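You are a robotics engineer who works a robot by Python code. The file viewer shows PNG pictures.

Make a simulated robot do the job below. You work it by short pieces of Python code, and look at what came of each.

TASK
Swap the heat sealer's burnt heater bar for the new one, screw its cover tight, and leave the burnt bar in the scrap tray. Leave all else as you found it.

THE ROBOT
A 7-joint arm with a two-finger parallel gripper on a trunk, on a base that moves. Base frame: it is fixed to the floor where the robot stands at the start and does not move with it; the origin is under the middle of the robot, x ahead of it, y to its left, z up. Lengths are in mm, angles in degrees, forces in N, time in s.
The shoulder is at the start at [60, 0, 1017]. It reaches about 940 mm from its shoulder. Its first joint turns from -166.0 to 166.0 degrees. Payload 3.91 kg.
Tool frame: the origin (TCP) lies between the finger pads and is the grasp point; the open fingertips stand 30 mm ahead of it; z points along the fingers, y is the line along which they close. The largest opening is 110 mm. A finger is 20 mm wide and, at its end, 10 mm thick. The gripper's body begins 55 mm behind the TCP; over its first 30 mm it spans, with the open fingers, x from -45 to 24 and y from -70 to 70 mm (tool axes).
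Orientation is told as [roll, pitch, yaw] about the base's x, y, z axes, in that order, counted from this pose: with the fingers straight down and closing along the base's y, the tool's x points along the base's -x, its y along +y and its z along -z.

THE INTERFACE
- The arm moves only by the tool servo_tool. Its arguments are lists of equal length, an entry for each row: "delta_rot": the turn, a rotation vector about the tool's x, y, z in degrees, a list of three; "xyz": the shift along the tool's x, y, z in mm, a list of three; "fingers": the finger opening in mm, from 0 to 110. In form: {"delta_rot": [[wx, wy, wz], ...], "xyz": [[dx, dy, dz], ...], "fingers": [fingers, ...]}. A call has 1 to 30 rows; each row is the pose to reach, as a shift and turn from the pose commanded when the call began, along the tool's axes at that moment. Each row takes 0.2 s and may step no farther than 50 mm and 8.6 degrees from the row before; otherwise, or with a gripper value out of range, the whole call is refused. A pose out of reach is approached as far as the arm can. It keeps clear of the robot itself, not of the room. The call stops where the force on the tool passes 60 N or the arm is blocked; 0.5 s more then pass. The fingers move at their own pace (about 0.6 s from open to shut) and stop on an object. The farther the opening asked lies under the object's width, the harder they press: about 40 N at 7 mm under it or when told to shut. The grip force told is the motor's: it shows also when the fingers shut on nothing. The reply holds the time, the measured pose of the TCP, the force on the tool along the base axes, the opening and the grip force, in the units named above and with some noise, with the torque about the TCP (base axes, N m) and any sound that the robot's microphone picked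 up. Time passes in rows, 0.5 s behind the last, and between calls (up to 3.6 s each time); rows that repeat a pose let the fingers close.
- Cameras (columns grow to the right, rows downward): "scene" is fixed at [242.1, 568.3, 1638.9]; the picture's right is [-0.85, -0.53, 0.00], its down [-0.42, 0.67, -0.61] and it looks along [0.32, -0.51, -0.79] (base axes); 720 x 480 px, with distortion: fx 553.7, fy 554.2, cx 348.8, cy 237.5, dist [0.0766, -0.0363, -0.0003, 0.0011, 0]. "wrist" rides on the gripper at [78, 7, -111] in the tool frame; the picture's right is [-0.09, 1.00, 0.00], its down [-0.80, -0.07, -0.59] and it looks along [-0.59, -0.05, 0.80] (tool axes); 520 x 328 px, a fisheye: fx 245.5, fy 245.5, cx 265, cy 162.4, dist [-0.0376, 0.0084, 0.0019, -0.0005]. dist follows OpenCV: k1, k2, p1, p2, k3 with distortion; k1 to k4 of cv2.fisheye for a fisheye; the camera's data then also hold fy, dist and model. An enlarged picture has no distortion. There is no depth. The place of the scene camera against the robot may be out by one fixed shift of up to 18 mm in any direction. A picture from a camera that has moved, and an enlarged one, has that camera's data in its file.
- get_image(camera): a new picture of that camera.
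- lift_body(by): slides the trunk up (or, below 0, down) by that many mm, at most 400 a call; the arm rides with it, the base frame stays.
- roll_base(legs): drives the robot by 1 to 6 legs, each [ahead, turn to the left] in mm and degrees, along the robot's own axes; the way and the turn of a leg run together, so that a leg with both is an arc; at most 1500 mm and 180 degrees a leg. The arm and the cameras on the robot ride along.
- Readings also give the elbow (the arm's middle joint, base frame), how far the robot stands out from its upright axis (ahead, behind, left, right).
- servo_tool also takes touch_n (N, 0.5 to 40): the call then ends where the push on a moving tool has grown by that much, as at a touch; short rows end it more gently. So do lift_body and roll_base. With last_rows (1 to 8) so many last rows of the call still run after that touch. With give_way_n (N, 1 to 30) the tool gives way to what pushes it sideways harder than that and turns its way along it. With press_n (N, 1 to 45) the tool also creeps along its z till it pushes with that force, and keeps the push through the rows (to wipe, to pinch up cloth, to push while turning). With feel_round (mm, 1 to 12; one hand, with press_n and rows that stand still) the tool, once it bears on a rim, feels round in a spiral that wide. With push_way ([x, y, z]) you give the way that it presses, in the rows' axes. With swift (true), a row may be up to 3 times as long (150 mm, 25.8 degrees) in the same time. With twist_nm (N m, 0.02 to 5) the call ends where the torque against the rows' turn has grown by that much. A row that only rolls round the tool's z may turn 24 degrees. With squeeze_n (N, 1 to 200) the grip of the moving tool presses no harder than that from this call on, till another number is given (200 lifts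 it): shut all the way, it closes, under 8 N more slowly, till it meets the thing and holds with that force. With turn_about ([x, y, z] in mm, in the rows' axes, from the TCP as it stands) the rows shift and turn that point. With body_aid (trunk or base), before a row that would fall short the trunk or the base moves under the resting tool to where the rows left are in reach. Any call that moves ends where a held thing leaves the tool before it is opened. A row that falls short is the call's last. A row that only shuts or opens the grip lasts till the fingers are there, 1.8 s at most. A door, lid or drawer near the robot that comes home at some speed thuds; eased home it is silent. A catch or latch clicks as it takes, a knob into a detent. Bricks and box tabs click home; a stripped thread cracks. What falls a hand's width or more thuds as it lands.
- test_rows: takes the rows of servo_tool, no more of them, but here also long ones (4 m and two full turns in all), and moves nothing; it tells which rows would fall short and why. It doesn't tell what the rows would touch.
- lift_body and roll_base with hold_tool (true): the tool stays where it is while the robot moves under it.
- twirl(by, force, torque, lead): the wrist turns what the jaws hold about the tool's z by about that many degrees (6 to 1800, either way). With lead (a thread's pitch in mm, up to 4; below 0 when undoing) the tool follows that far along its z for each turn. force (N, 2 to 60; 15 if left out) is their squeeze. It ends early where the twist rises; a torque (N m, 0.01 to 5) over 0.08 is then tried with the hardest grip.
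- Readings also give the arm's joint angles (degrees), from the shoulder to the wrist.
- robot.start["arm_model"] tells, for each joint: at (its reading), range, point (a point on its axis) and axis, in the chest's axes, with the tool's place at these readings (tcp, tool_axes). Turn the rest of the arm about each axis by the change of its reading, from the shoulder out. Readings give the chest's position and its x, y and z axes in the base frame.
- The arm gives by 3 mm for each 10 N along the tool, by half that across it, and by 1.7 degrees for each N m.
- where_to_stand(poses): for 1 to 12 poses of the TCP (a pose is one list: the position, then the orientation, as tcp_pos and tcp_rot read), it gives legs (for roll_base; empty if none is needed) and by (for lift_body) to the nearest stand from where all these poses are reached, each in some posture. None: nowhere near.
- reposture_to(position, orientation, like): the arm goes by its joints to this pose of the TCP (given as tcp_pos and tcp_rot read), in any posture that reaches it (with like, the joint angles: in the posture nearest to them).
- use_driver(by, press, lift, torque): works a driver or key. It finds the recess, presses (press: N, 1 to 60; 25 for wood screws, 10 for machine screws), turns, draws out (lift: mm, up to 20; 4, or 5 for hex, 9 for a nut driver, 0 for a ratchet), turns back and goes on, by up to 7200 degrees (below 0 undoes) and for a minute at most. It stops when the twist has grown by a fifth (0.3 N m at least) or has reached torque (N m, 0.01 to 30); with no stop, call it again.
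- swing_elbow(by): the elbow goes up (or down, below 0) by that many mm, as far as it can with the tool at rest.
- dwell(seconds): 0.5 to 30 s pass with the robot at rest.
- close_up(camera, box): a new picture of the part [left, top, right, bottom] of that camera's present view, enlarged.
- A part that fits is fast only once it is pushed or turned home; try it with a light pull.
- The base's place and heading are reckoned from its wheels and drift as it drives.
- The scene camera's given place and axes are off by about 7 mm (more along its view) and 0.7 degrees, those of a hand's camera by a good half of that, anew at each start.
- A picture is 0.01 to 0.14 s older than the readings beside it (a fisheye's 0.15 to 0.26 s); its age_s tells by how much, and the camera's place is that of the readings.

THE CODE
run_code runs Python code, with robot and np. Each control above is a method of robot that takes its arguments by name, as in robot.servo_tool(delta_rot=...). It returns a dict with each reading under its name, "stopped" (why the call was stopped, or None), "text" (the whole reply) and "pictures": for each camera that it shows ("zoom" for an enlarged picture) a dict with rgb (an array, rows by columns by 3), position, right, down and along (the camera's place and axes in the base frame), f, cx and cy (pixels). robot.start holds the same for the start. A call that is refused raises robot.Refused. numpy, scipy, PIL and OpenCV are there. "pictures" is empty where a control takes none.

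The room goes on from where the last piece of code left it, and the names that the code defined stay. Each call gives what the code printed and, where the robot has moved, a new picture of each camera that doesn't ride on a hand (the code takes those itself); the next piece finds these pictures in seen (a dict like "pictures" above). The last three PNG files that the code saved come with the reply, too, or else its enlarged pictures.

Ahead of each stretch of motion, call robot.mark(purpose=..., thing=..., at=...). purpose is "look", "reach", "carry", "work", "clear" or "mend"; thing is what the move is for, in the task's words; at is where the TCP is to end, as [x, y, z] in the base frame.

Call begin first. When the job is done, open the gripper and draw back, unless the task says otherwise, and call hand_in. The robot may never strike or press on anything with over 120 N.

Request:
begin()

```text
The code runs in /workdir/runs/start0.
time_s: 0.0
tcp_pos: [224.8, -261.6, 1033.1]
tcp_rot: [-0.1, 0.1, 0.0]
force: [0.5, -1.3, 0.0]
wrist_torque: [0.03, 0.01, 0.01]
opening: 110.2
grip_force: 0.0
joint angles: [17.9, -8.0, -36.6, 129.7, -5.7, 56.9, -51.1]
elbow: [30.1, -14.3, 1397.8]
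trunk travel left (down, up): [-462.0, 148.0]
robot x, y, heading: [-2.6, -0.4, -0.1]
stands out: [282.0, 250.0, 258.0, 331.0]
chest position: [0.2, 0.6, 1016.9]
chest axes: [[1.0, 0.0, 0.0], [0.0, 1.0, 0.0], [0.0, 0.0, 1.0]]
at 0 s; pictures: scene
```

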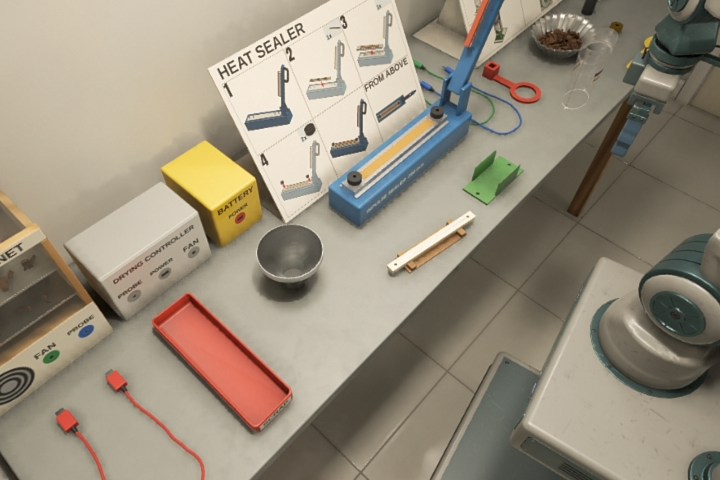

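```python
from PIL import Image
print(robot.start.keys())
print(robot.start['arm_model'])
p=robot.start['pictures']['scene']
print({k:v for k,v in p.items() if k!='rgb'})
def zoom(cam,box,name):
    r=robot.close_up(camera=cam,box=box)
    z=r['pictures']['zoom']
    Image.fromarray(z['rgb']).save(name)
    print(name,z['rgb'].shape,{k:v for k,v in z.items() if k!='rgb'})
    return z
z1=zoom('scene',[200,0,440,230],'z1.png')
z2=zoom('scene',[320,80,500,230],'z2.png')
z3=zoom('scene',[370,140,540,290],'z3.png')
```

```text
dict_keys(['stopped', 'text', 'time_s', 'tcp_pos', 'tcp_rot', 'force', 'wrist_torque', 'opening', 'grip_force', 'joint angles', 'elbow', 'trunk travel left (down, up)', 'robot x, y, heading', 'stands out', 'chest position', 'chest axes', 'pictures', 'arm_model'])
{'at': [17.95, -8.05, -36.6, 129.67, -5.72, 56.93, -51.15], 'range': [[-164.0, 164.0], [-84.0, 118.0], [-147.0, 147.0], [2.0, 147.0], [-164.0, 164.0], [-115.0, 115.0], [-172.0, 172.0]], 'point': [[60.0, 0.0, -159.9], [60.0, 0.0, 0.1], [44.8, 4.9, 112.9], [31.0, -14.3, 380.6], [99.9, -105.8, 351.0], [225.0, -261.1, 221.1], [225.0, -261.1, 151.1]], 'axis': [[0.0, 0.0, -1.0], [0.3082, 0.9513, 0.0], [-0.1332, 0.0431, 0.9902], [0.809, 0.5818, 0.0835], [0.5257, -0.6527, -0.5456], [0.7788, 0.6273, -0.0001], [0.0, -0.0001, -1.0]], 'slides': [False, False, False, False, False, False, False], 'tcp': [225.0, -261.1, 16.1], 'tool_axes': [[-1.0, 0.0, 0.0], [0.0, 1.0, -0.0001], [0.0, -0.0001, -1.0]]}
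{'position': array([ 242.1,  568.3, 1638.9]), 'right': array([-0.8458, -0.5335,  0.    ]), 'down': array([-0.4237,  0.6718, -0.6075]), 'along': array([ 0.3241, -0.5139, -0.7943]), 'f': 553.7, 'cx': 348.8, 'cy': 237.5, 'fy': 554.2, 'dist': array([ 0.0766, -0.0363, -0.0003,  0.0011,  0.    ]), 'model': 'radial', 'age_s': 0.056}
z1.png (482, 720, 3) {'position': array([ 242.1,  568.3, 1638.9]), 'right': array([-0.8458, -0.5335,  0.    ]), 'down': array([-0.4237,  0.6718, -0.6075]), 'along': array([ 0.3241, -0.5139, -0.7943]), 'f': 1177.2, 'cx': 420.7, 'cy': 498.0, 'age_s': 0.056}
z2.png (482, 720, 3) {'position': array([ 242.1,  568.3, 1638.9]), 'right': array([-0.8458, -0.5335,  0.    ]), 'down': array([-0.4237,  0.6718, -0.6075]), 'along': array([ 0.3241, -0.5139, -0.7943]), 'f': 1791.8, 'cx': 163.4, 'cy': 506.0, 'age_s': 0.056}
z3.png (482, 720, 3) {'position': array([ 242.1,  568.3, 1638.9]), 'right': array([-0.8458, -0.5335,  0.    ]), 'down': array([-0.4237,  0.6718, -0.6075]), 'along': array([ 0.3241, -0.5139, -0.7943]), 'f': 1785.0, 'cx': 20.6, 'cy': 313.1, 'age_s': 0.056}
at 0 s; pictures: z1.png, z2.png, z3.png
```

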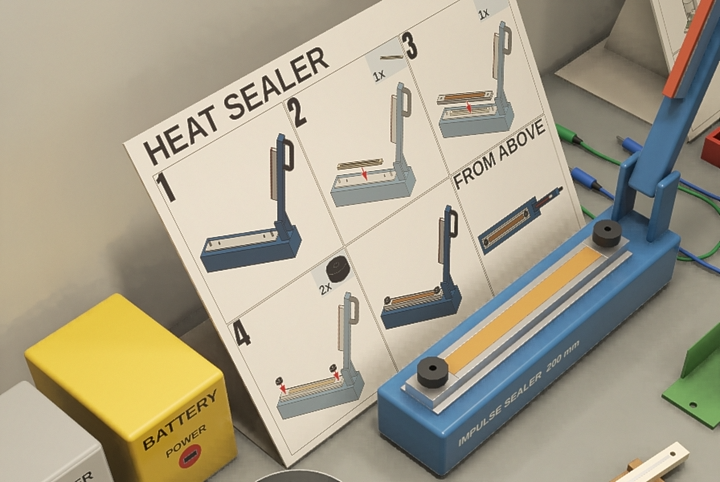

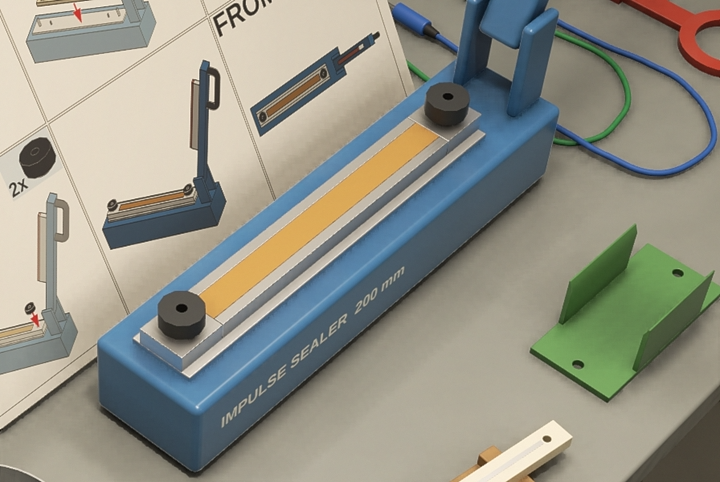

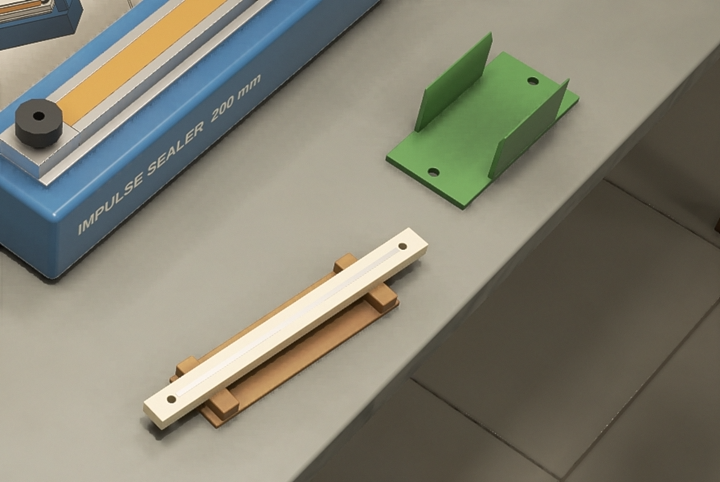

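```python
z4=zoom('scene',[230,55,350,135],'z1.png')
z5=zoom('scene',[300,0,420,100],'z2.png')
z6=zoom('scene',[140,215,350,440],'z3.png')
```

```text
z1.png (482, 720, 3) {'position': array([ 242.1,  568.3, 1638.9]), 'right': array([-0.8458, -0.5335,  0.    ]), 'down': array([-0.4237,  0.6718, -0.6075]), 'along': array([ 0.3241, -0.5139, -0.7943]), 'f': 3341.0, 'cx': 713.1, 'cy': 1093.9, 'age_s': 0.056}
z2.png (482, 720, 3) {'position': array([ 242.1,  568.3, 1638.9]), 'right': array([-0.8458, -0.5335,  0.    ]), 'down': array([-0.4237,  0.6718, -0.6075]), 'along': array([ 0.3241, -0.5139, -0.7943]), 'f': 2732.4, 'cx': 305.3, 'cy': 1155.9, 'age_s': 0.056}
z3.png (482, 720, 3) {'position': array([ 242.1,  568.3, 1638.9]), 'right': array([-0.8458, -0.5335,  0.    ]), 'down': array([-0.4237,  0.6718, -0.6075]), 'along': array([ 0.3241, -0.5139, -0.7943]), 'f': 1196.9, 'cx': 582.3, 'cy': 48.6, 'age_s': 0.056}
at 0 s; pictures: z1.png, z2.png, z3.png
```

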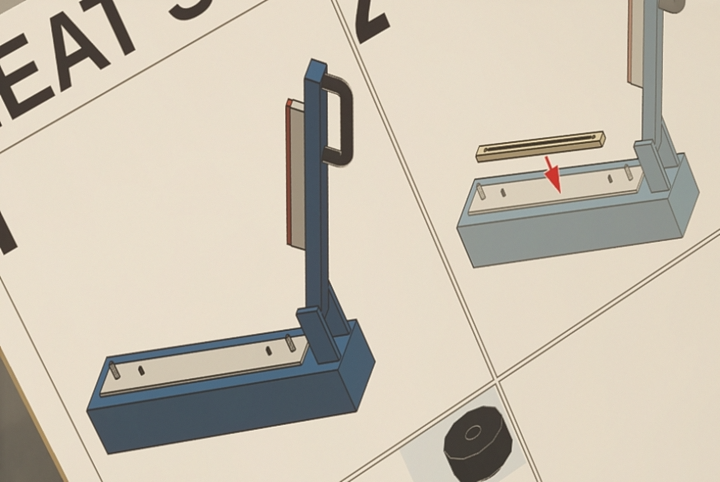

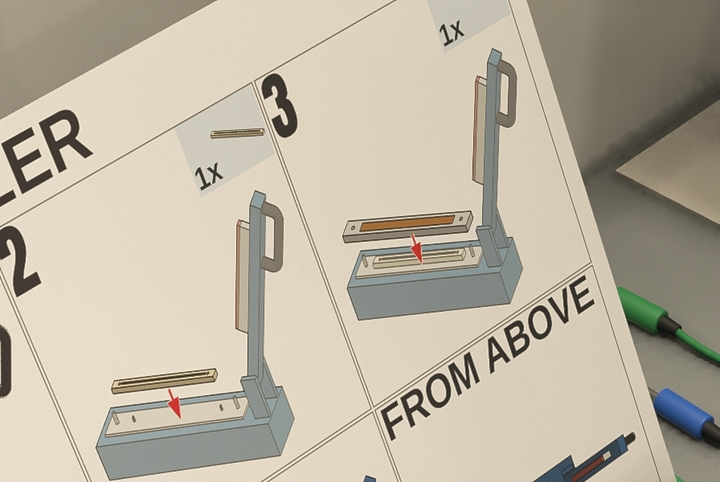

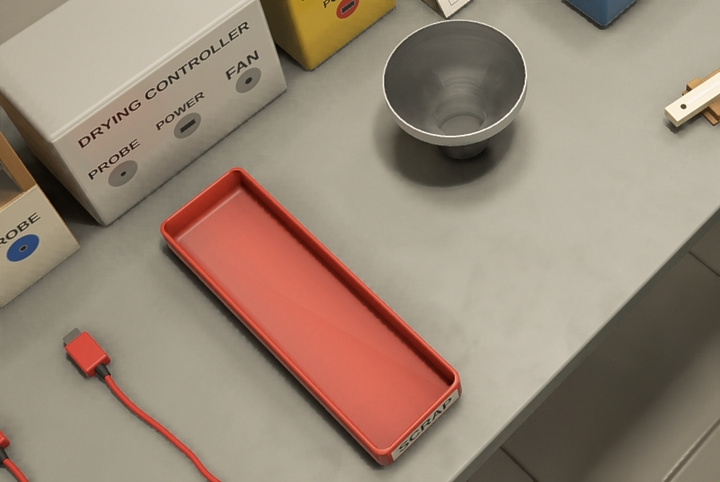

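```python
r=robot.get_image(camera='wrist'); w0=r['pictures']['wrist']; Image.fromarray(w0['rgb']).save('w.png')
print({k:v for k,v in w0.items() if k!='rgb'})
z7=zoom('scene',[400,0,640,160],'z2.png')
z8=zoom('scene',[260,115,380,205],'z3.png')
```

```text
{'position': array([ 146. , -254. , 1143.9]), 'right': array([ 0.0893,  0.996 , -0.0013]), 'down': array([ 0.8011, -0.071 ,  0.5943]), 'along': array([ 0.5918, -0.0542, -0.8043]), 'f': 245.5, 'cx': 265.0, 'cy': 162.4, 'fy': 245.5, 'dist': array([-0.0376,  0.0084,  0.0019, -0.0005]), 'model': 'fisheye', 'age_s': 0.17}
z2.png (482, 720, 3) {'position': array([ 242.1,  568.3, 1638.9]), 'right': array([-0.8458, -0.5335,  0.    ]), 'down': array([-0.4237,  0.6718, -0.6075]), 'along': array([ 0.3241, -0.5139, -0.7943]), 'f': 1686.9, 'cx': -151.5, 'cy': 713.1, 'age_s': 0.056}
z3.png (482, 720, 3) {'position': array([ 242.1,  568.3, 1638.9]), 'right': array([-0.8458, -0.5335,  0.    ]), 'down': array([-0.4237,  0.6718, -0.6075]), 'along': array([ 0.3241, -0.5139, -0.7943]), 'f': 2983.1, 'cx': 514.7, 'cy': 656.7, 'age_s': 0.056}
at 0 s; pictures: w.png, z2.png, z3.png
```

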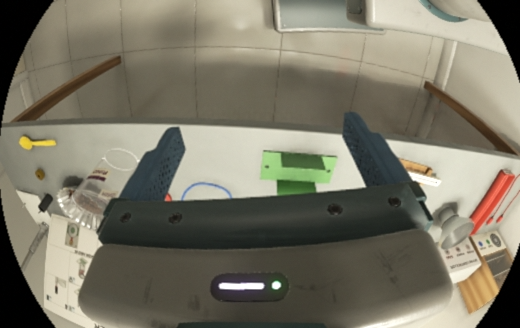

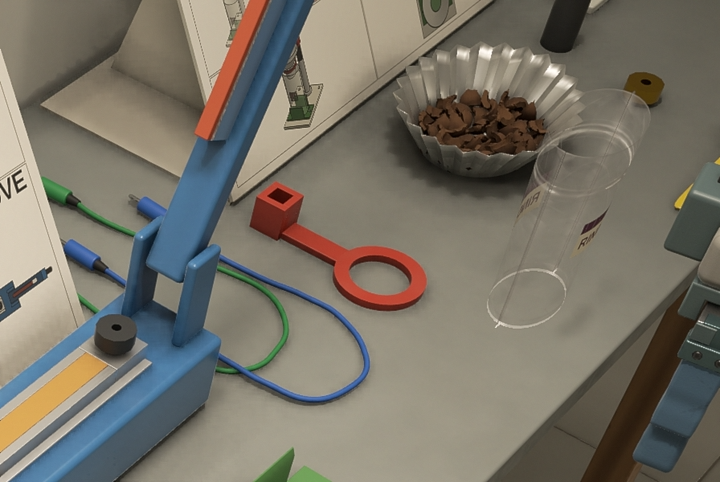

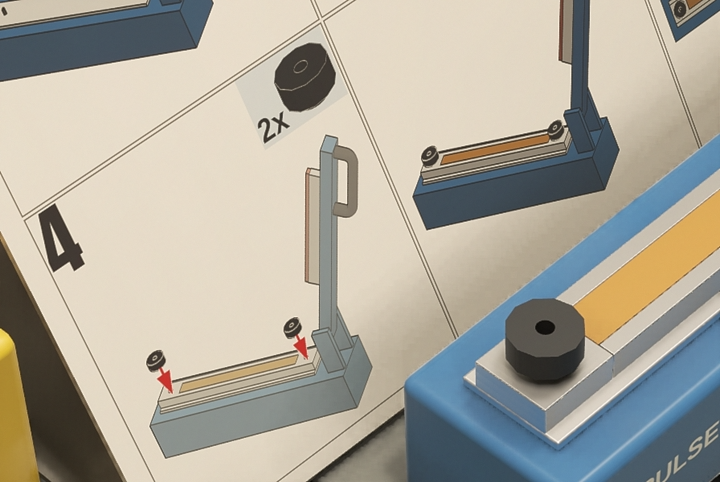

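```python
import cv2
from scipy.spatial.transform import Rotation as Rot
np.set_printoptions(precision=2,suppress=True)
def ray(p,u,v):
    f=p['f'];fy=p.get('fy',f)
    K=np.array([[f,0,p['cx']],[0,fy,p['cy']],[0,0,1.]])
    pt=np.array([[[u,v]]],float)
    if p.get('model')=='fisheye': x,y=cv2.fisheye.undistortPoints(pt,K,np.array(p['dist'],float))[0,0]
    elif p.get('model')=='radial': x,y=cv2.undistortPoints(pt,K,np.array(p['dist'],float))[0,0]
    else: x,y=(u-p['cx'])/f,(v-p['cy'])/fy
    d=x*np.array(p['right'])+y*np.array(p['down'])+np.array(p['along'])
    return np.array(p['position'],float),d/np.linalg.norm(d)
def onz(p,u,v,z):
    o,d=ray(p,u,v); return o+d*(z-o[2])/d[2]
def tri(*obs):
    A=np.zeros((3,3));b=np.zeros(3);R=[]
    for p,u,v in obs:
        o,d=ray(p,u,v);M=np.eye(3)-np.outer(d,d);A+=M;b+=M@o;R.append((o,M))
    X=np.linalg.solve(A,b)
    return X,[round(float(np.linalg.norm(M@(X-o))),2) for o,M in R]
def proj(p,X):
    X=np.atleast_2d(np.array(X,float))-np.array(p['position'])
    c=np.stack([X@np.array(p['right']),X@np.array(p['down']),X@np.array(p['along'])],1)
    f=p['f'];fy=p.get('fy',f)
    K=np.array([[f,0,p['cx']],[0,fy,p['cy']],[0,0,1.]])
    if p.get('model')=='fisheye': return cv2.fisheye.projectPoints(c[None],np.zeros(3),np.zeros(3),K,np.array(p['dist'],float))[0].reshape(-1,2)
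    d=np.array(p['dist'],float) if p.get('model')=='radial' else np.zeros(5)
    return cv2.projectPoints(c,np.zeros(3),np.zeros(3),K,d)[0].reshape(-1,2)
def zoom(cam,box,name):
    r=robot.close_up(camera=cam,box=box)
    z=r['pictures']['zoom']
    Image.fromarray(z['rgb']).save(name)
    return z
wz1=zoom('wrist',[250,135,350,200],'z1.png')
wz2=zoom('wrist',[380,140,480,205],'z2.png')
sz1=zoom('scene',[440,135,560,215],'z3.png')
```

```text
at 0 s; pictures: z1.png, z2.png, z3.png
```

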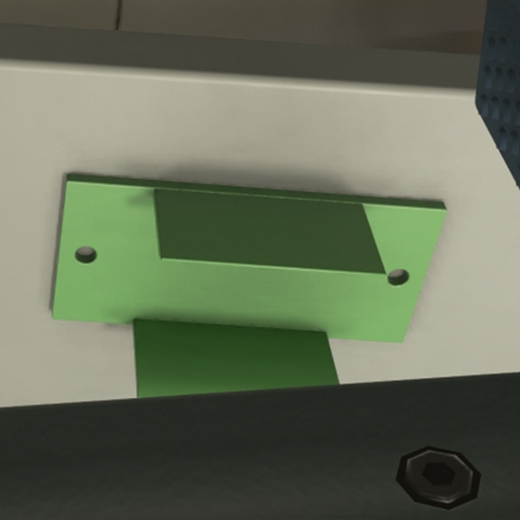

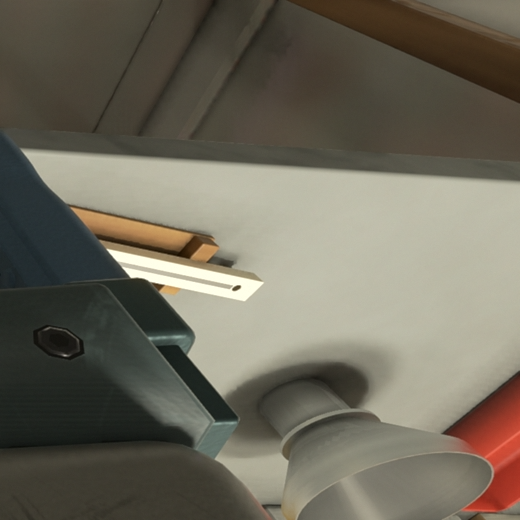

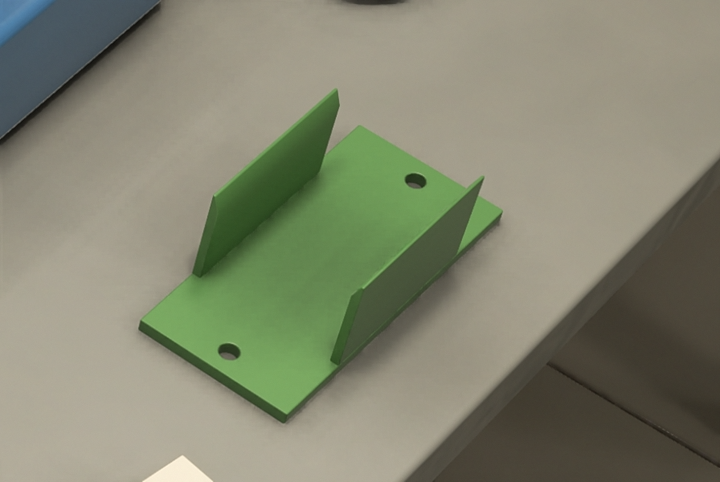

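```python
print(tri((wz1,86,254.5),(sz1,415.5,180.5)))
print(tri((wz1,398,276.5),(sz1,229,351)))
print(tri((wz1,445,209),(sz1,286,415)))
print(tri((wz1,67,181),(sz1,503,210)))
print(tri((wz1,53,318),(sz1,360,125)))
print(tri((wz1,403,342),(sz1,140,320)))
print('bar hole',tri((wz2,236.5,288),(z3,171.5,399)))
sA=zoom('scene',[325,150,415,230],'z1.png')
sB=zoom('scene',[400,70,490,150],'z2.png')
sC=zoom('scene',[375,200,495,280],'z3.png')
```

```text
(array([ 390.56, -274.96,  833.47]), [6.3, 6.3])
(array([ 411.25, -172.81,  831.51]), [6.99, 6.99])
(array([ 385.14, -159.27,  830.39]), [6.5, 6.5])
(array([ 360.78, -278.12,  833.7 ]), [5.89, 5.89])
(array([ 416.6 , -288.62,  833.77]), [6.59, 6.59])
(array([ 441.11, -169.24,  831.46]), [7.34, 7.34])
bar hole (array([457.95,  65.98, 845.01]), [8.44, 8.44])
at 0 s; pictures: z1.png, z2.png, z3.png
```

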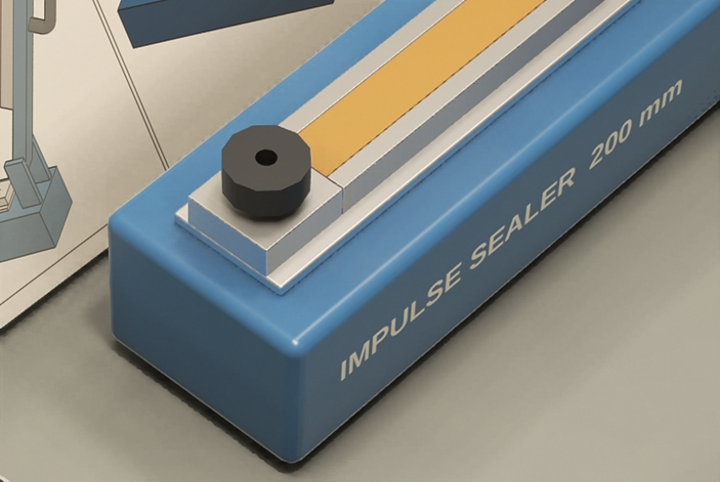

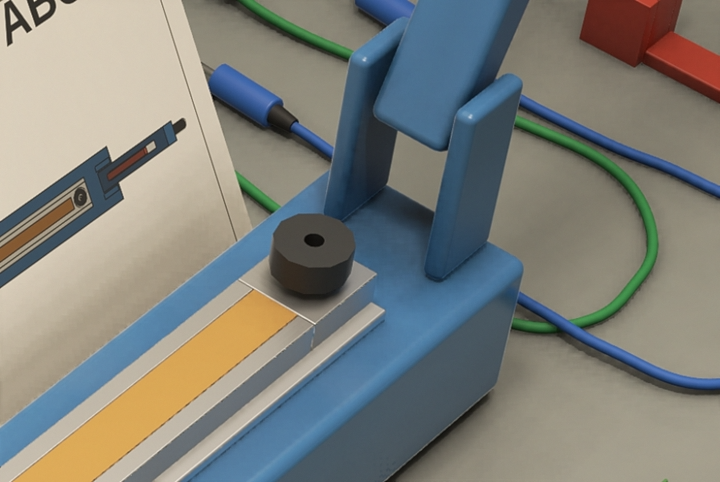

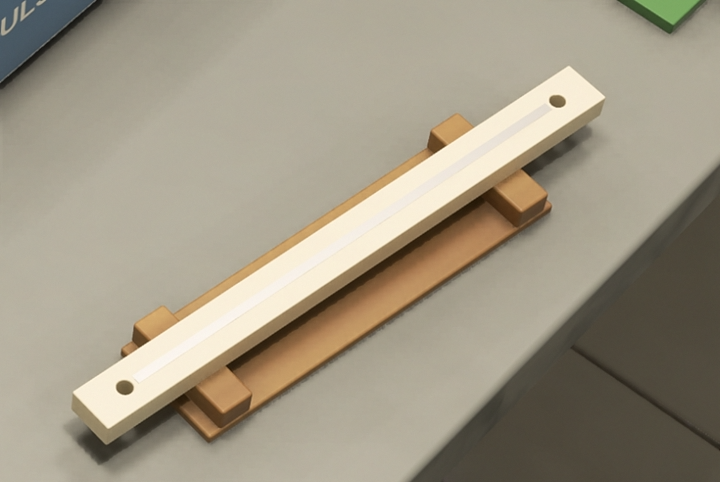

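```python
S=robot.start['pictures']['scene']
zt=828
def height(p,uv,xy):
    o,d=ray(p,*uv); t=np.dot(np.array(xy[:2])-o[:2],d[:2])/np.dot(d[:2],d[:2]); return o+t*d
c0=onz(sA,293,466,zt+2); print('front corner bottom',c0, 'top',height(sA,(297,350),c0))
c1=onz(sA,112,338,zt+2); print('back corner bottom',c1, 'top',height(sA,(110,222),c1))
c2=onz(sB,499,385,zt+2); print('hinge corner bottom',c2,'top',height(sB,(522,268),c2))
for z in (900,910,920):
    print(z,'nutA',onz(sA,266,157,z),'nutB',onz(sB,314,240,z), 'nut dia',np.linalg.norm(onz(sA,221,160,z)-onz(sA,311,157,z)))
print('cover corners',[onz(sA,*uv,897) for uv in [(188,198),(266,250)]],[onz(sB,*uv,897) for uv in [(377,273)]])
print('posts',onz(sB,436,281,882),onz(sB,488,243,882),onz(sB,340,220,882),onz(sB,388,185,882))
print('post top',height(sB,(468,115),onz(sB,440,281,882)))
print('new bar',onz(sC,124.5,387,846),onz(sC,557.5,101,846),[onz(sC,*uv,846) for uv in [(73,393),(107,430),(605,98),(569,66)]])
print('tray',[onz(z6,*uv,zt+22) for uv in [(160,228),(238,166),(462,378),(385,457)]])
print('card bottom',onz(S,287,222,zt), onz(sB,250,232,zt))
print('funnel',onz(z6,463,142,zt))
print('table edge',onz(S,255,478,zt),onz(S,400,322,zt),onz(S,600,122,zt))
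for z in (1000,1030,1060,1090): print('card top-left',onz(S,208,68,z))
```

```text
front corner bottom [568.97  14.79 830.  ] top [568.64  14.6  885.1 ]
back corner bottom [644.87   1.24 830.  ] top [644.11   0.7  884.18]
hinge corner bottom [ 505.62 -324.88  830.  ] top [ 506.65 -324.58  882.43]
900 nutA [610.38 -34.94 900.  ] nutB [ 565.35 -279.71  900.  ] nut dia 27.344752453119526
910 nutA [605.39 -26.77 910.  ] nutB [ 560.97 -268.24  910.  ] nut dia 26.97467866163051
920 nutA [600.41 -18.61 920.  ] nutB [ 556.6  -256.76  920.  ] nut dia 26.604604870141582
cover corners [array([622.79, -10.39, 897.  ]), array([591.75,  -5.04, 897.  ])] [array([ 541.34, -279.3 ,  897.  ])]
posts [ 528.66 -303.41  882.  ] [ 522.1  -330.76  882.  ] [ 570.4  -314.59  882.  ] [ 564.64 -340.32  882.  ]
post top [ 529.05 -303.62  950.44]
new bar [465.75  61.35 846.  ] [ 405.45 -102.96  846.  ] [array([477.25,  71.09, 846.  ]), array([462.67,  77.03, 846.  ]), array([ 393.59, -111.85,  846.  ]), array([ 408.39, -117.73,  846.  ])]
tray [array([740.21, 367.84, 850.  ]), array([727.92, 296.18, 850.  ]), array([482.1 , 342.34, 850.  ]), array([493.32, 413.35, 850.  ])]
card bottom [690.97  74.7  828.  ] [ 618.8  -353.81  828.  ]
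funnel [603.7  174.94 828.  ]
table edge [460.71 462.88 828.  ] [408.24 146.79 828.  ] [ 283.18 -508.07  828.  ]
card top-left [ 938.34  -41.68 1000.  ]
card top-left [ 905.64  -13.04 1030.  ]
card top-left [ 872.95   15.6  1060.  ]
card top-left [ 840.26   44.24 1090.  ]
at 0 s; pictures: none, as the robot has not moved
```

```python
a=np.radians(-10.5); U=np.array([np.cos(a),np.sin(a),0]); V=np.array([-np.sin(a),np.cos(a),0]); Z=np.array([0,0,1.])
nB=onz(sB,314,240,912); nA=onz(sA,266,157,912)
def onplane(p,u,v,P,n):
    o,d=ray(p,u,v); return o+d*np.dot(P-o,n)/np.dot(d,n)
def loc(X,O): return np.array([np.dot(X-O,U),np.dot(X-O,V),X[2]])
print(nA,nB)
for n,c in (('c0',c0),('c1',c1),('c2',c2)): print(n,loc(c,nB))
sD=zoom('scene',[420,0,540,110],'z1.png')
sG=zoom('scene',[590,0,720,170],'z2.png')
wz=zoom('wrist',[100,60,440,260],'z3.png')
```

```text
[604.4  -25.14 912.  ] [ 560.1  -265.94  912.  ]
c0 [-42.44 277.65 830.  ]
c1 [ 34.66 278.15 830.  ]
c2 [-42.83 -67.88 830.  ]
at 0 s; pictures: z1.png, z2.png, z3.png
```

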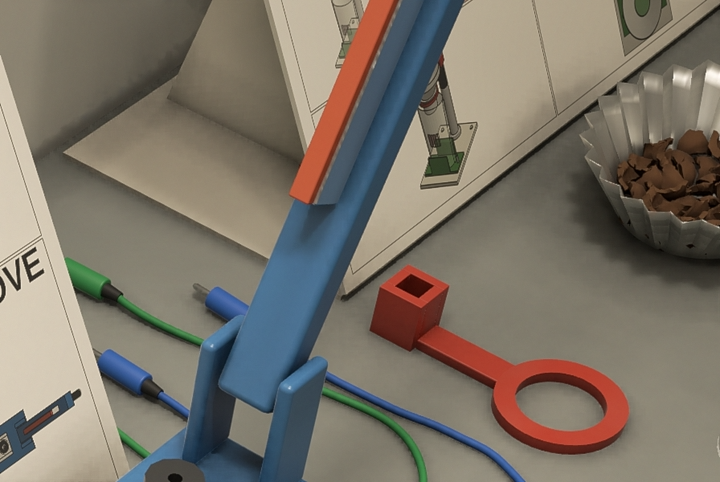

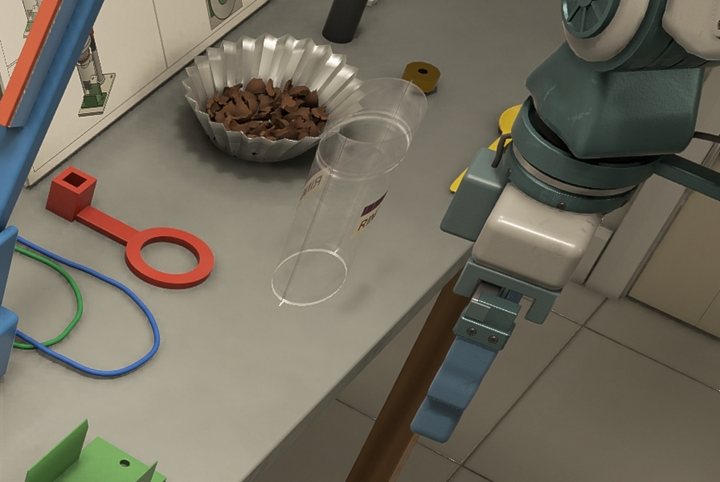

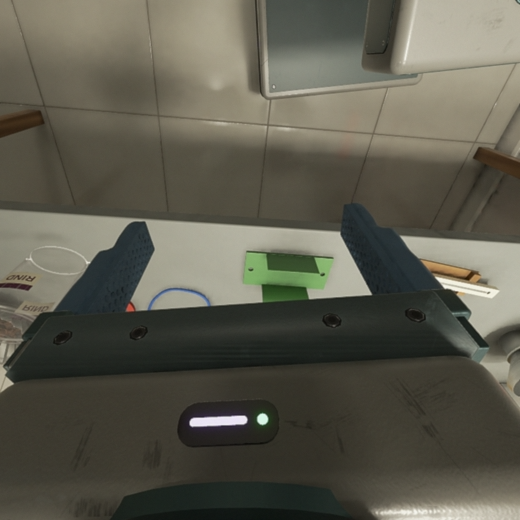

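```python
nB=onz(sB,314,240,918); nA=onz(sA,266,157,918); print(nA,nB)
for nm,uv,du in [('pad low near',(312,203),-7),('pad low far',(290,195),7),('pad hi near',(395,0),-7),('pad hi far',(367,0),7),('arm low near',(268,411),-15),('arm low far',(220,388),15),('arm near up',(447,0),-15),('arm far mid',(293,205),15),('post top',(288,386),-20),('post top back',(322,360),-20)]:
    print(nm,loc(onplane(sD,*uv,nB+du*U,U),nB))
def Rof(rot): return Rot.from_euler('xyz',rot,degrees=True).as_matrix()@np.diag([-1.,1,-1])
R0=Rof(robot.start['tcp_rot']);P0=np.array(robot.start['tcp_pos'])
tips=np.array([[x,y,30] for x in(-10,10) for y in(-65,-55,55,65)])
print(proj(wz,P0+tips@R0.T)); print(proj(sG,P0+tips@R0.T))
print(R0.T@(w0['position']-P0),R0.T@w0['right'],R0.T@w0['down'],R0.T@w0['along'])
fL=zoom('wrist',[135,110,215,190],'z1.png')
fR=zoom('wrist',[325,100,405,180],'z2.png')
print(proj(fL,P0+tips@R0.T)); print(proj(fR,P0+tips@R0.T))
sG2=zoom('scene',[580,90,680,170],'z3.png')
print(proj(sG2,P0+tips@R0.T))
```

```text
[601.41 -20.24 918.  ] [ 557.48 -259.06  918.  ]
pad low near [  -7.    -62.12 1030.44]
pad low far [   7.    -67.34 1025.38]
pad hi near [  -7.    -97.22 1106.06]
pad hi far [   7.   -100.09 1099.44]
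arm low near [-15.   -44.44 937.31]
arm low far [ 15.   -50.82 930.44]
arm near up [ -15.   -125.91 1097.15]
arm far mid [  15.    -85.58 1007.92]
post top [-20.   -48.82 951.03]
post top back [-20.   -74.77 950.45]
[[142.29 252.06]
 [158.43 250.83]
 [342.83 236.78]
 [360.25 235.46]
 [131.16 222.79]
 [148.48 221.37]
 [346.95 205.09]
 [365.75 203.55]]
[[470.77 318.48]
 [466.14 327.87]
 [411.75 438.27]
 [406.46 448.99]
 [504.68 330.27]
 [500.21 339.8 ]
 [447.56 451.74]
 [442.45 462.62]]
[  78.99    7.41 -110.68] [-0.09  1.   -0.  ] [-0.8  -0.07 -0.6 ] [-0.59 -0.05  0.8 ]
[[ 295.35  279.54]
 [ 370.92  273.79]
 [1234.44  208.02]
 [1316.    201.81]
 [ 243.23  142.47]
 [ 324.32  135.82]
 [1253.71   59.61]
 [1341.75   52.39]]
[[-780.1   340.29]
 [-708.58  334.84]
 [ 108.71  272.59]
 [ 185.9   266.72]
 [-829.43  210.55]
 [-752.67  204.26]
 [ 126.96  132.13]
 [ 210.28  125.3 ]]
[[378.41 139.81]
 [368.67 159.58]
 [254.23 391.84]
 [243.11 414.4 ]
 [449.77 164.62]
 [440.34 184.66]
 [329.59 420.19]
 [318.82 443.08]]
at 0 s; pictures: z1.png, z2.png, z3.png
```

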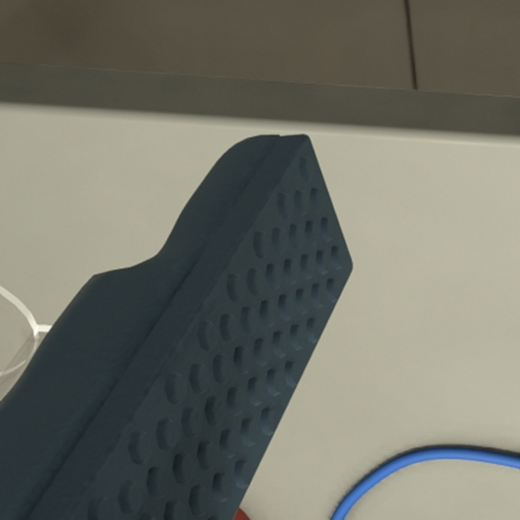

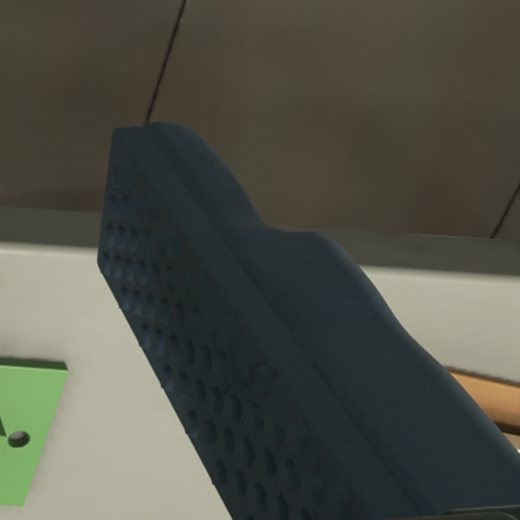

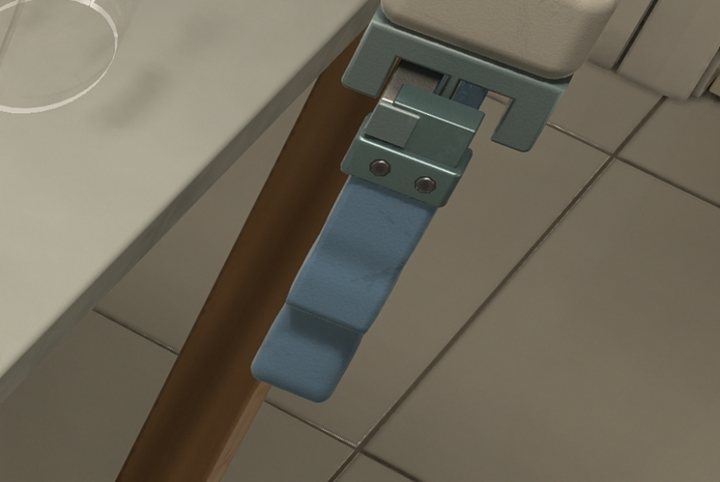

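```python
for uv in [(35,315),(445,290),(5,378),(488,352)]:
    X=onplane(wz,*uv,P0+R0@np.array([24,0,0]),R0[:,0]); print('body',R0.T@(X-P0))
from scipy.interpolate import PchipInterpolator
st={'last':robot.start}
def upd(r,show=True):
    st['last']=r
    if show: print('t',r['time_s'],'pos',r['tcp_pos'],'rot',r['tcp_rot'],'F',r['force'],'T',r['wrist_torque'],'open',r['opening'],'grip',r['grip_force'],'stop',r['stopped'], {k:v for k,v in r.items() if 'sound' in k or 'hear' in k})
    return r
def pose():
    r=st['last']; return np.array(r['tcp_pos'],float),Rof(r['tcp_rot'])
def uvz(u,v,z): return u*U+v*V+z*Z
def touv(X): return np.array([np.dot(X,U),np.dot(X,V),X[2]])
def rows_for(Ps,Rs,Fs,base=None):
    P,R=base if base is not None else pose()
    return dict(xyz=[[float(x) for x in R.T@(p-P)] for p in Ps],delta_rot=[[float(x) for x in Rot.from_matrix(R.T@r).as_rotvec(degrees=True)] for r in Rs],fingers=[float(f) for f in Fs])
def plan(way,rot,fing,speed=35,wspeed=7,f0=None,blend=30,rspan=(0,1),nmin=2):
    P,R=pose(); pts=[P]+[np.array(w,float) for w in way]
    dense=[pts[0]]
    for i in range(1,len(pts)-1):
        a,b,c=pts[i-1],pts[i],pts[i+1]
        la,lc=np.linalg.norm(b-a),np.linalg.norm(c-b)
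        pa=b+(a-b)/la*min(blend,la*.5); pc=b+(c-b)/lc*min(blend,lc*.5)
        for t in np.linspace(0,1,12): dense.append((1-t)**2*pa+2*t*(1-t)*b+t*t*pc)
    dense.append(pts[-1]); dense=np.array(dense)
    s=np.r_[0,np.cumsum(np.linalg.norm(np.diff(dense,axis=0),axis=1)+1e-9)]
    R1=R if rot is None else Rof(rot)
    rv=Rot.from_matrix(R.T@R1).as_rotvec(degrees=True)
    n=int(max(nmin,np.ceil(1.3*s[-1]/speed),np.ceil(1.3*np.linalg.norm(rv)/wspeed/(rspan[1]-rspan[0])))); n=min(n,30)
    t=np.linspace(0,1,n+1)[1:]; e=0.22
    q=np.where(t<e,t*t/(2*e),np.where(t>1-e,1-e-(1-t)**2/(2*e),t-e/2))/(1-e)
    Ps=np.stack([np.interp(q*s[-1],s,dense[:,k]) for k in range(3)],1)
    qr=np.clip((q-rspan[0])/(rspan[1]-rspan[0]),0,1)
    Rs=[R@Rot.from_rotvec(rv*k,degrees=True).as_matrix() for k in qr]
    return rows_for(Ps,Rs,[fing]*n)
def go(way,rot,fing,speed=35,wspeed=7,blend=30,rspan=(0,1),nmin=2,**kw):
    rows=plan(way,rot,fing,speed,wspeed,blend=blend,rspan=rspan,nmin=nmin)
    return upd(robot.servo_tool(**rows,**kw))
shots={}
def shot(name,save='w.png'):
    r=robot.get_image(camera='wrist'); p=r['pictures']['wrist']; shots[name]=p
    if save: Image.fromarray(p['rgb']).resize((1040,656),Image.LANCZOS).save(save)
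    return p
YAW=-100.5
rows=plan([[535,-45,1030]],[0,0,-80],45)
print(robot.test_rows(**rows)['text'])
print(robot.get_image(camera='wrist').keys())
robot.mark(purpose='reach',thing='front thumb nut of the cover',at=[535,-45,1030])
r=upd(robot.servo_tool(**rows)); print(r['text'])
shot('a1')
```

```text
body [ 24.   -60.29 -53.62]
body [ 24.    55.75 -54.32]
body [ 24.   -54.6  -73.97]
body [ 24.    53.91 -73.91]
every row is in reach
dict_keys(['stopped', 'text', 'taken', 'pictures'])
t 3.4 pos [536.1, -44.8, 1032.0] rot [-0.2, 0.2, -79.8] F [0.0, 1.1, -0.4] T [-0.03, -0.02, -0.02] open 45.0 grip 0.0 stop None {}
time_s: 3.4
tcp_pos: [536.1, -44.8, 1032.0]
tcp_rot: [-0.2, 0.2, -79.8]
force: [0.0, 1.1, -0.4]
wrist_torque: [-0.03, -0.02, -0.02]
opening: 45.0
grip_force: 0.0
joint angles: [-4.7, 18.0, -12.4, 100.4, 4.5, 62.2, 70.6]
elbow: [212.5, 4.6, 1368.2]
joints allow a turn about the tool's z of: [110.0, -300.0]
trunk travel left (down, up): [-462.0, 148.0]
robot x, y, heading: [-2.6, -0.4, -0.1]
stands out: [595.0, 250.0, 258.0, 258.0]
chest position: [0.3, 0.7, 1016.9]
chest axes: [[1.0, 0.0, -0.0001], [0.0, 1.0, -0.0001], [0.0001, 0.0001, 1.0]]
at 3 s; pictures: scene, w.png
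```

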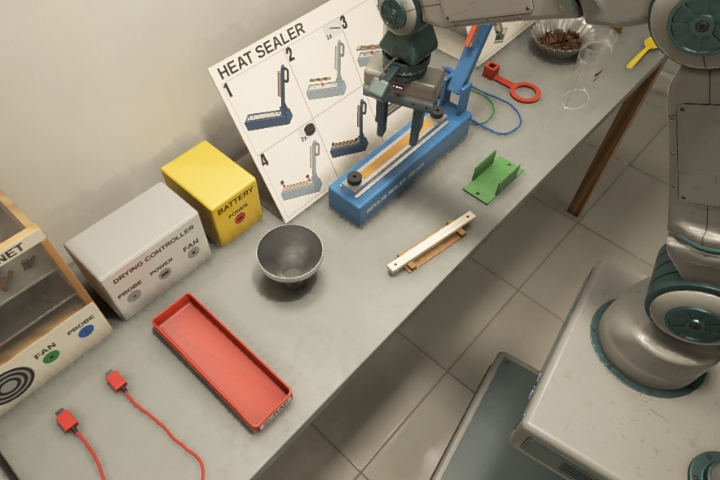

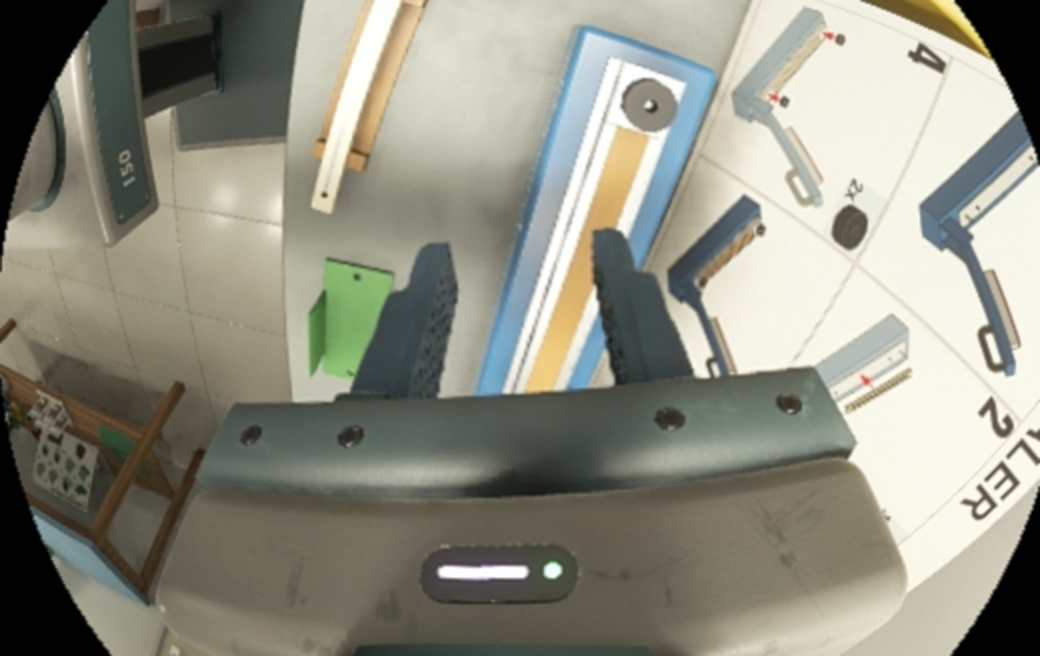

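```python
def campose(n=10):
    ps=[robot.get_image(camera='wrist')['pictures']['wrist'] for _ in range(n)]
    pos=np.array([p['position'] for p in ps]); M=np.mean([np.stack([p['right'],p['down'],p['along']],1) for p in ps],0)
    u,_,vt=np.linalg.svd(M); M=u@vt
    return pos.mean(0),M,pos.std(0),np.array([p['along'] for p in ps]).std(0)
cp=campose(); np.set_printoptions(precision=4,suppress=True); print(cp)
print(robot.get_image(camera='wrist')['text'])
a1n=zoom('wrist',[285,12,365,92],'z1.png'); print({k:v for k,v in a1n.items() if k!='rgb'})
a1g=zoom('wrist',[130,75,210,155],'z2.png'); print({k:v for k,v in a1g.items() if k!='rgb'})
a1s=zoom('scene',[345,70,465,150],'z3.png')
```

```text
(array([ 528.8,   34.5, 1142.4]), array([[ 0.996 ,  0.0719,  0.0522],
       [ 0.0888, -0.8024, -0.5901],
       [-0.0006,  0.5924, -0.8056]]), array([0., 0., 0.]), array([0., 0., 0.]))
taken
{'position': array([ 528.8,   34.5, 1142.4]), 'right': array([ 0.996 ,  0.0888, -0.0006]), 'down': array([ 0.0719, -0.8024,  0.5924]), 'along': array([ 0.0522, -0.5901, -0.8056]), 'f': 1087.6, 'cx': -66.2, 'cy': 842.3, 'age_s': 0.168}
{'position': array([ 528.8,   34.5, 1142.4]), 'right': array([ 0.996 ,  0.0888, -0.0006]), 'down': array([ 0.0719, -0.8024,  0.5924]), 'along': array([ 0.0522, -0.5901, -0.8056]), 'f': 1209.3, 'cx': 795.7, 'cy': 536.0, 'age_s': 0.168}
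at 3 s; pictures: z1.png, z2.png, z3.png
```

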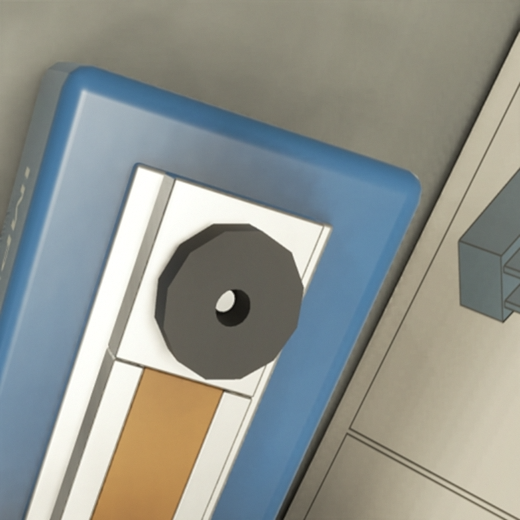

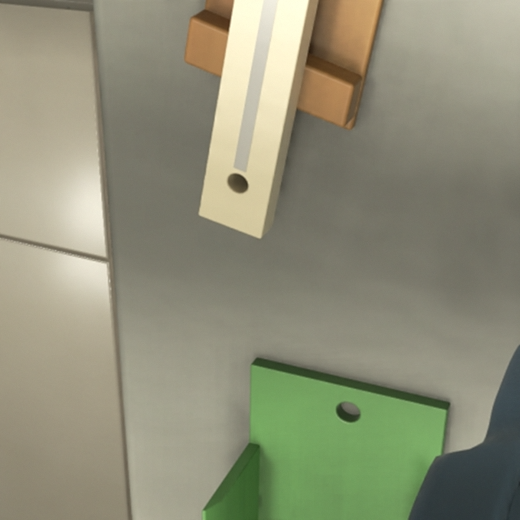

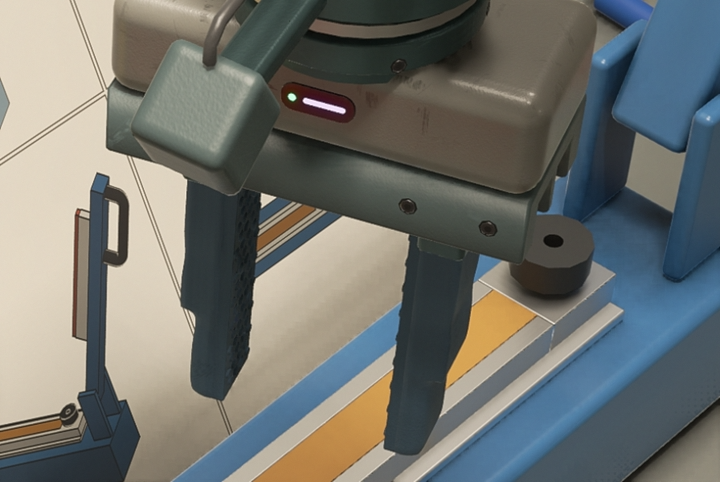

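```python
from scipy.optimize import least_squares
np.set_printoptions(precision=2,suppress=True)
def camM(p):
    M=np.stack([p['right'],p['down'],p['along']],1); u,_,vt=np.linalg.svd(M); return u@vt
hist=[]
def addhist(r,p):
    R=Rof(r['tcp_rot']); hist.append((R.T@(p['position']-np.array(r['tcp_pos'])),R.T@camM(p)))
addhist(robot.start,w0); addhist(st['last'],shots['a1'])
print([h[0] for h in hist])
az=np.radians(5.1);tl=np.radians(36.45)
Mc=np.stack([[-np.sin(az),np.cos(az),0],[-np.cos(tl)*np.cos(az),-np.cos(tl)*np.sin(az),-np.sin(tl)],[-np.sin(tl)*np.cos(az),-np.sin(tl)*np.sin(az),np.cos(tl)]],1)
Cc=np.array([78.2,7.0,-110.8])
print([Rot.from_matrix(h[1]@Mc.T).as_rotvec(degrees=True) for h in hist])
def toolpose(p):
    R=camM(p)@Mc.T; return np.array(p['position'])-R@Cc,R
def isscene(p): return abs(p['position'][2]-1638.9)<3
cal=np.zeros(12)
def fix(p,c=None):
    c=cal if c is None else c
    q=dict(p); M=camM(p)
    if isscene(p):
        q['position']=np.array(p['position'])+c[6:9]; M=M@Rot.from_rotvec(c[9:12],degrees=True).as_matrix()
    else:
        P,R=toolpose(p); q['position']=np.array(p['position'])+R@c[0:3]; M=M@Rot.from_rotvec(c[3:6],degrees=True).as_matrix()
    q['right'],q['down'],q['along']=M.T; return q
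W={ # world points
 'g1':[(wz1,86,254.5),(sz1,415.5,180.5)],
 'g2':[(wz1,398,276.5),(sz1,229,351),(a1g,348,411)],
 'g3':[(wz1,445,209),(sz1,286,415),(a1g,252,364)],
 'g4':[(wz1,67,181),(sz1,503,210)],
 'g5':[(wz1,53,318),(sz1,360,125)],
 'g6':[(wz1,403,342),(sz1,140,320),(a1g,448,409)],
 'barA':[(wz2,236.5,288),(sC,124.5,387)],
 'barB':[(a1g,237.5,182.5),(sC,557.5,101)],
 'nutA':[(a1n,232.5,307.5),(sA,266,157)],
 'covA1':[(a1n,175,179),(sA,266,250)],
 'covA2':[(a1n,323,226),(sA,188,198)],
 'covA3':[(a1n,116,358),(sA,342,188)],
 'plA1':[(a1n,137,166),(sA,280,289)],
}
T={ # tool points: (nominal, sigma, obs)
 'tL+':([9.5,-55.1,30],[1,.4,.7],[(fL,308,134)]),
 'tL-':([-9.5,-55.1,30],[1,.4,.7],[(fL,354,268)]),
 'tR+':([9.5,55.1,30],[1,.4,.7],[(fR,113,128)]),
 'tR-':([-9.5,55.1,30],[1,.4,.7],[(fR,97,264)]),
 's1':([24,25,-60],[2,20,20],[(wz,332,321),(a1s,407.5,206)]),
 's2':([24,45,-60],[2,20,20],[(wz,414,316),(a1s,488,228.5)]),
}
def bundle(verbose=True):
    global cal,Xw,Xt
    wk=list(W);tk=list(T)
    x0=np.r_[cal,np.concatenate([tri(*[(fix(p),u,v) for p,u,v in W[k]])[0] for k in wk]),np.concatenate([T[k][0] for k in tk])]
    def rr(p,u,v,X,c):
        q=fix(p,c);o,d=ray(q,u,v);e=(X-o)-d*np.dot(X-o,d)
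        a=np.cross(d,q['down']);a/=np.linalg.norm(a);return np.array([e@a,e@np.cross(d,a)])
    def res(x,rep=False):
        c=x[:12];out=[c/np.array([2.5]*3+[.35]*3+[12]*3+[.6]*3)]
        for i,k in enumerate(wk):
            X=x[12+3*i:15+3*i]; e=[rr(p,u,v,X,c) for p,u,v in W[k]]; out+=[a/.5 for a in e]
            if rep: print(k,X,touv(X),np.round([np.linalg.norm(a) for a in e],2))
        for i,k in enumerate(tk):
            j=12+3*len(wk)+3*i; Y=x[j:j+3]; out.append((Y-np.array(T[k][0]))/np.array(T[k][1])); es=[]
            for p,u,v in T[k][2]:
                P,R=p['tool'] if isscene(p) else toolpose(p)
                e=rr(p,u,v,P+R@Y,c); out.append(e/(.5 if isscene(p) else .2)); es.append(np.linalg.norm(e))
            if rep: print(k,Y,np.round(es,2))
        return np.concatenate(out)
    s=least_squares(res,x0); cal=s.x[:12]; res(s.x,verbose)
    Xw={k:s.x[12+3*i:15+3*i] for i,k in enumerate(wk)}
    C=np.linalg.inv(s.jac.T@s.jac); print('cal',cal,'\nsd',np.sqrt(np.diag(C))[:12])
a1s['tool']=toolpose(shots['a1'])
bundle()
```

```text
[array([  78.99,    7.41, -110.68]), array([  79.72,    6.47, -110.15])]
[array([-0.02, -0.1 ,  0.02]), array([-0.18, -0.08,  0.  ])]
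g1 [ 397.83 -265.23  813.53] [ 439.5  -188.29  813.53] [0.05 0.05]
g2 [ 419.29 -159.75  818.43] [441.38 -80.67 818.43] [0.09 0.7  0.66]
g3 [ 393.51 -146.05  819.18] [413.54 -71.89 819.18] [1.1  2.4  1.98]
g4 [ 367.6  -269.1   815.67] [ 410.48 -197.6   815.67] [1.56 1.56]
g5 [ 424.08 -278.76  811.04] [ 467.77 -196.81  811.04] [1.74 1.74]
g6 [ 448.9  -156.21  817.83] [469.85 -71.79 817.83] [1.1  2.34 1.43]
barA [467.17  80.9  849.54] [444.6  164.68 849.54] [0.91 0.91]
barB [410.58 -81.25 845.26] [418.51  -5.07 845.26] [0.76 0.76]
nutA [610.11  -9.96 876.87] [601.71 101.39 876.87] [1.51 1.51]
covA1 [593.9   13.47 871.04] [581.5  121.47 871.04] [1.85 1.85]
covA2 [627.51   6.61 864.18] [615.8  120.85 864.18] [1.87 1.87]
covA3 [589.54 -24.66 862.07] [584.16  83.19 862.07] [2.27 2.27]
plA1 [587.05  14.75 859.39] [574.53 121.49 859.39] [1.19 1.19]
tL+ [  9.03 -54.64  30.46] [0.12]
tL- [ -9.58 -54.82  30.32] [0.07]
tR+ [ 5.11 54.46 29.69] [0.24]
tR- [-14.12  54.17  29.64] [0.3]
s1 [ 23.42  18.43 -66.19] [0.71 4.42]
s2 [  69.78    2.91 -108.06] [1.01 5.1 ]
cal [ -5.02  -5.2    0.52   0.78   1.8    2.66 151.48 -43.34  22.94  -8.02
   5.56  -4.17] 
sd [0.83 0.66 0.72 0.25 0.15 0.22 3.18 2.99 5.11 0.24 0.23 0.25]
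at 3 s; pictures: none, as the robot has not moved
```

```python
T['s1']=([24,-25,-60],[2,20,20],[(wz,139,333),(a1s,407.5,206)])
T['s2']=([24,-45,-60],[2,20,20],[(wz,62,338),(a1s,488,228.5)])
cal=np.zeros(12); bundle()
```

```text
g1 [ 393.25 -269.73  822.72] [ 435.82 -193.54  822.72] [0.06 0.06]
g2 [ 412.68 -165.22  822.74] [435.88 -87.24 822.74] [0.08 0.19 0.2 ]
g3 [ 386.18 -151.59  821.86] [407.34 -78.68 821.86] [0.14 0.08 0.12]
g4 [ 363.34 -273.28  822.5 ] [ 407.06 -202.49  822.5 ] [0.03 0.03]
g5 [ 419.59 -283.44  823.08] [ 464.22 -202.23  823.08] [0.11 0.11]
g6 [ 442.83 -161.63  822.77] [464.87 -78.23 822.77] [0.15 0.14 0.19]
barA [456.65  76.27 840.12] [435.11 158.21 840.12] [0.1 0.1]
barB [399.5  -88.52 839.31] [408.94 -14.23 839.31] [0.04 0.04]
nutA [592.68  -1.84 911.92] [583.09 106.2  911.92] [0. 0.]
covA1 [580.16  17.07 896.39] [567.33 122.51 896.39] [0.1 0.1]
covA2 [611.45  11.61 895.22] [599.09 122.85 895.22] [0.05 0.05]
covA3 [574.71 -16.05 896.42] [568.02  88.95 896.42] [0.03 0.03]
plA1 [574.67  17.65 883.03] [561.83 122.08 883.03] [0.1 0.1]
tL+ [  9.6  -55.08  30.06] [0.01]
tL- [ -9.66 -55.09  29.96] [0.01]
tR+ [ 9.58 55.09 30.03] [0.01]
tR- [-9.66 55.13 29.92] [0.01]
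s1 [ 23.84 -24.52 -63.16] [0.   0.02]
s2 [ 23.7  -45.29 -63.02] [0.02 0.09]
cal [ 0.23  1.4   0.2  -0.22  0.26  0.24 -9.59  4.92 -6.23 -0.46 -0.36 -0.86] 
sd [0.77 0.67 0.72 0.24 0.16 0.22 4.66 3.56 5.08 0.33 0.24 0.29]
at 3 s; pictures: none, as the robot has not moved
```

```python
nA=Xw['nutA']; nB=onz(fix(sB),314,240,nA[2]); print(nB,touv(nB),np.degrees(np.arctan2(*(nA-nB)[:2])),np.linalg.norm(nA-nB))
def pose():
    return toolpose(robot.get_image(camera='wrist')['pictures']['wrist'])
def eul(R): return Rot.from_matrix(R@np.diag([-1.,1,-1])).as_euler('xyz',degrees=True)
def where():
    P,R=pose(); print('tcp',P,'uv',touv(P),'rot',eul(R)); return P,R
robot.mark(purpose='reach',thing='front thumb nut of the cover',at=[nA[0],nA[1],929])
go([[nA[0],nA[1],990],[nA[0],nA[1],960]],[0,0,YAW],45,speed=30)
where(); addhist(st['last'],shot('a2'))
a2n=zoom('wrist',[215,50,315,150],'z1.png')
a2s=zoom('scene',[310,130,430,210],'z2.png'); a2s['tool']=pose()
print(proj(fix(a2n),[Xw[k] for k in ('nutA','covA1','covA2','covA3','plA1')]))
```

```text
[ 552.52 -238.63  911.92] [ 586.75 -133.94  911.92] 9.627023549657522 240.17477743813785
t 4.9 pos [592.1, -3.0, 960.6] rot [-0.2, -0.2, -100.7] F [-1.0, -0.4, 0.2] T [-0.02, -0.01, 0.0] open 45.0 grip 0.2 stop None {}
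tcp [592.76  -3.07 960.23] uv [583.4  105.   960.23] rot [  -0.04   -0.17 -100.63]
[[242.03 362.65]
 [131.13 231.11]
 [334.86 207.3 ]
 [165.94 420.65]
 [105.39 207.88]]
at 5 s; pictures: scene, w.png, z1.png, z2.png
```

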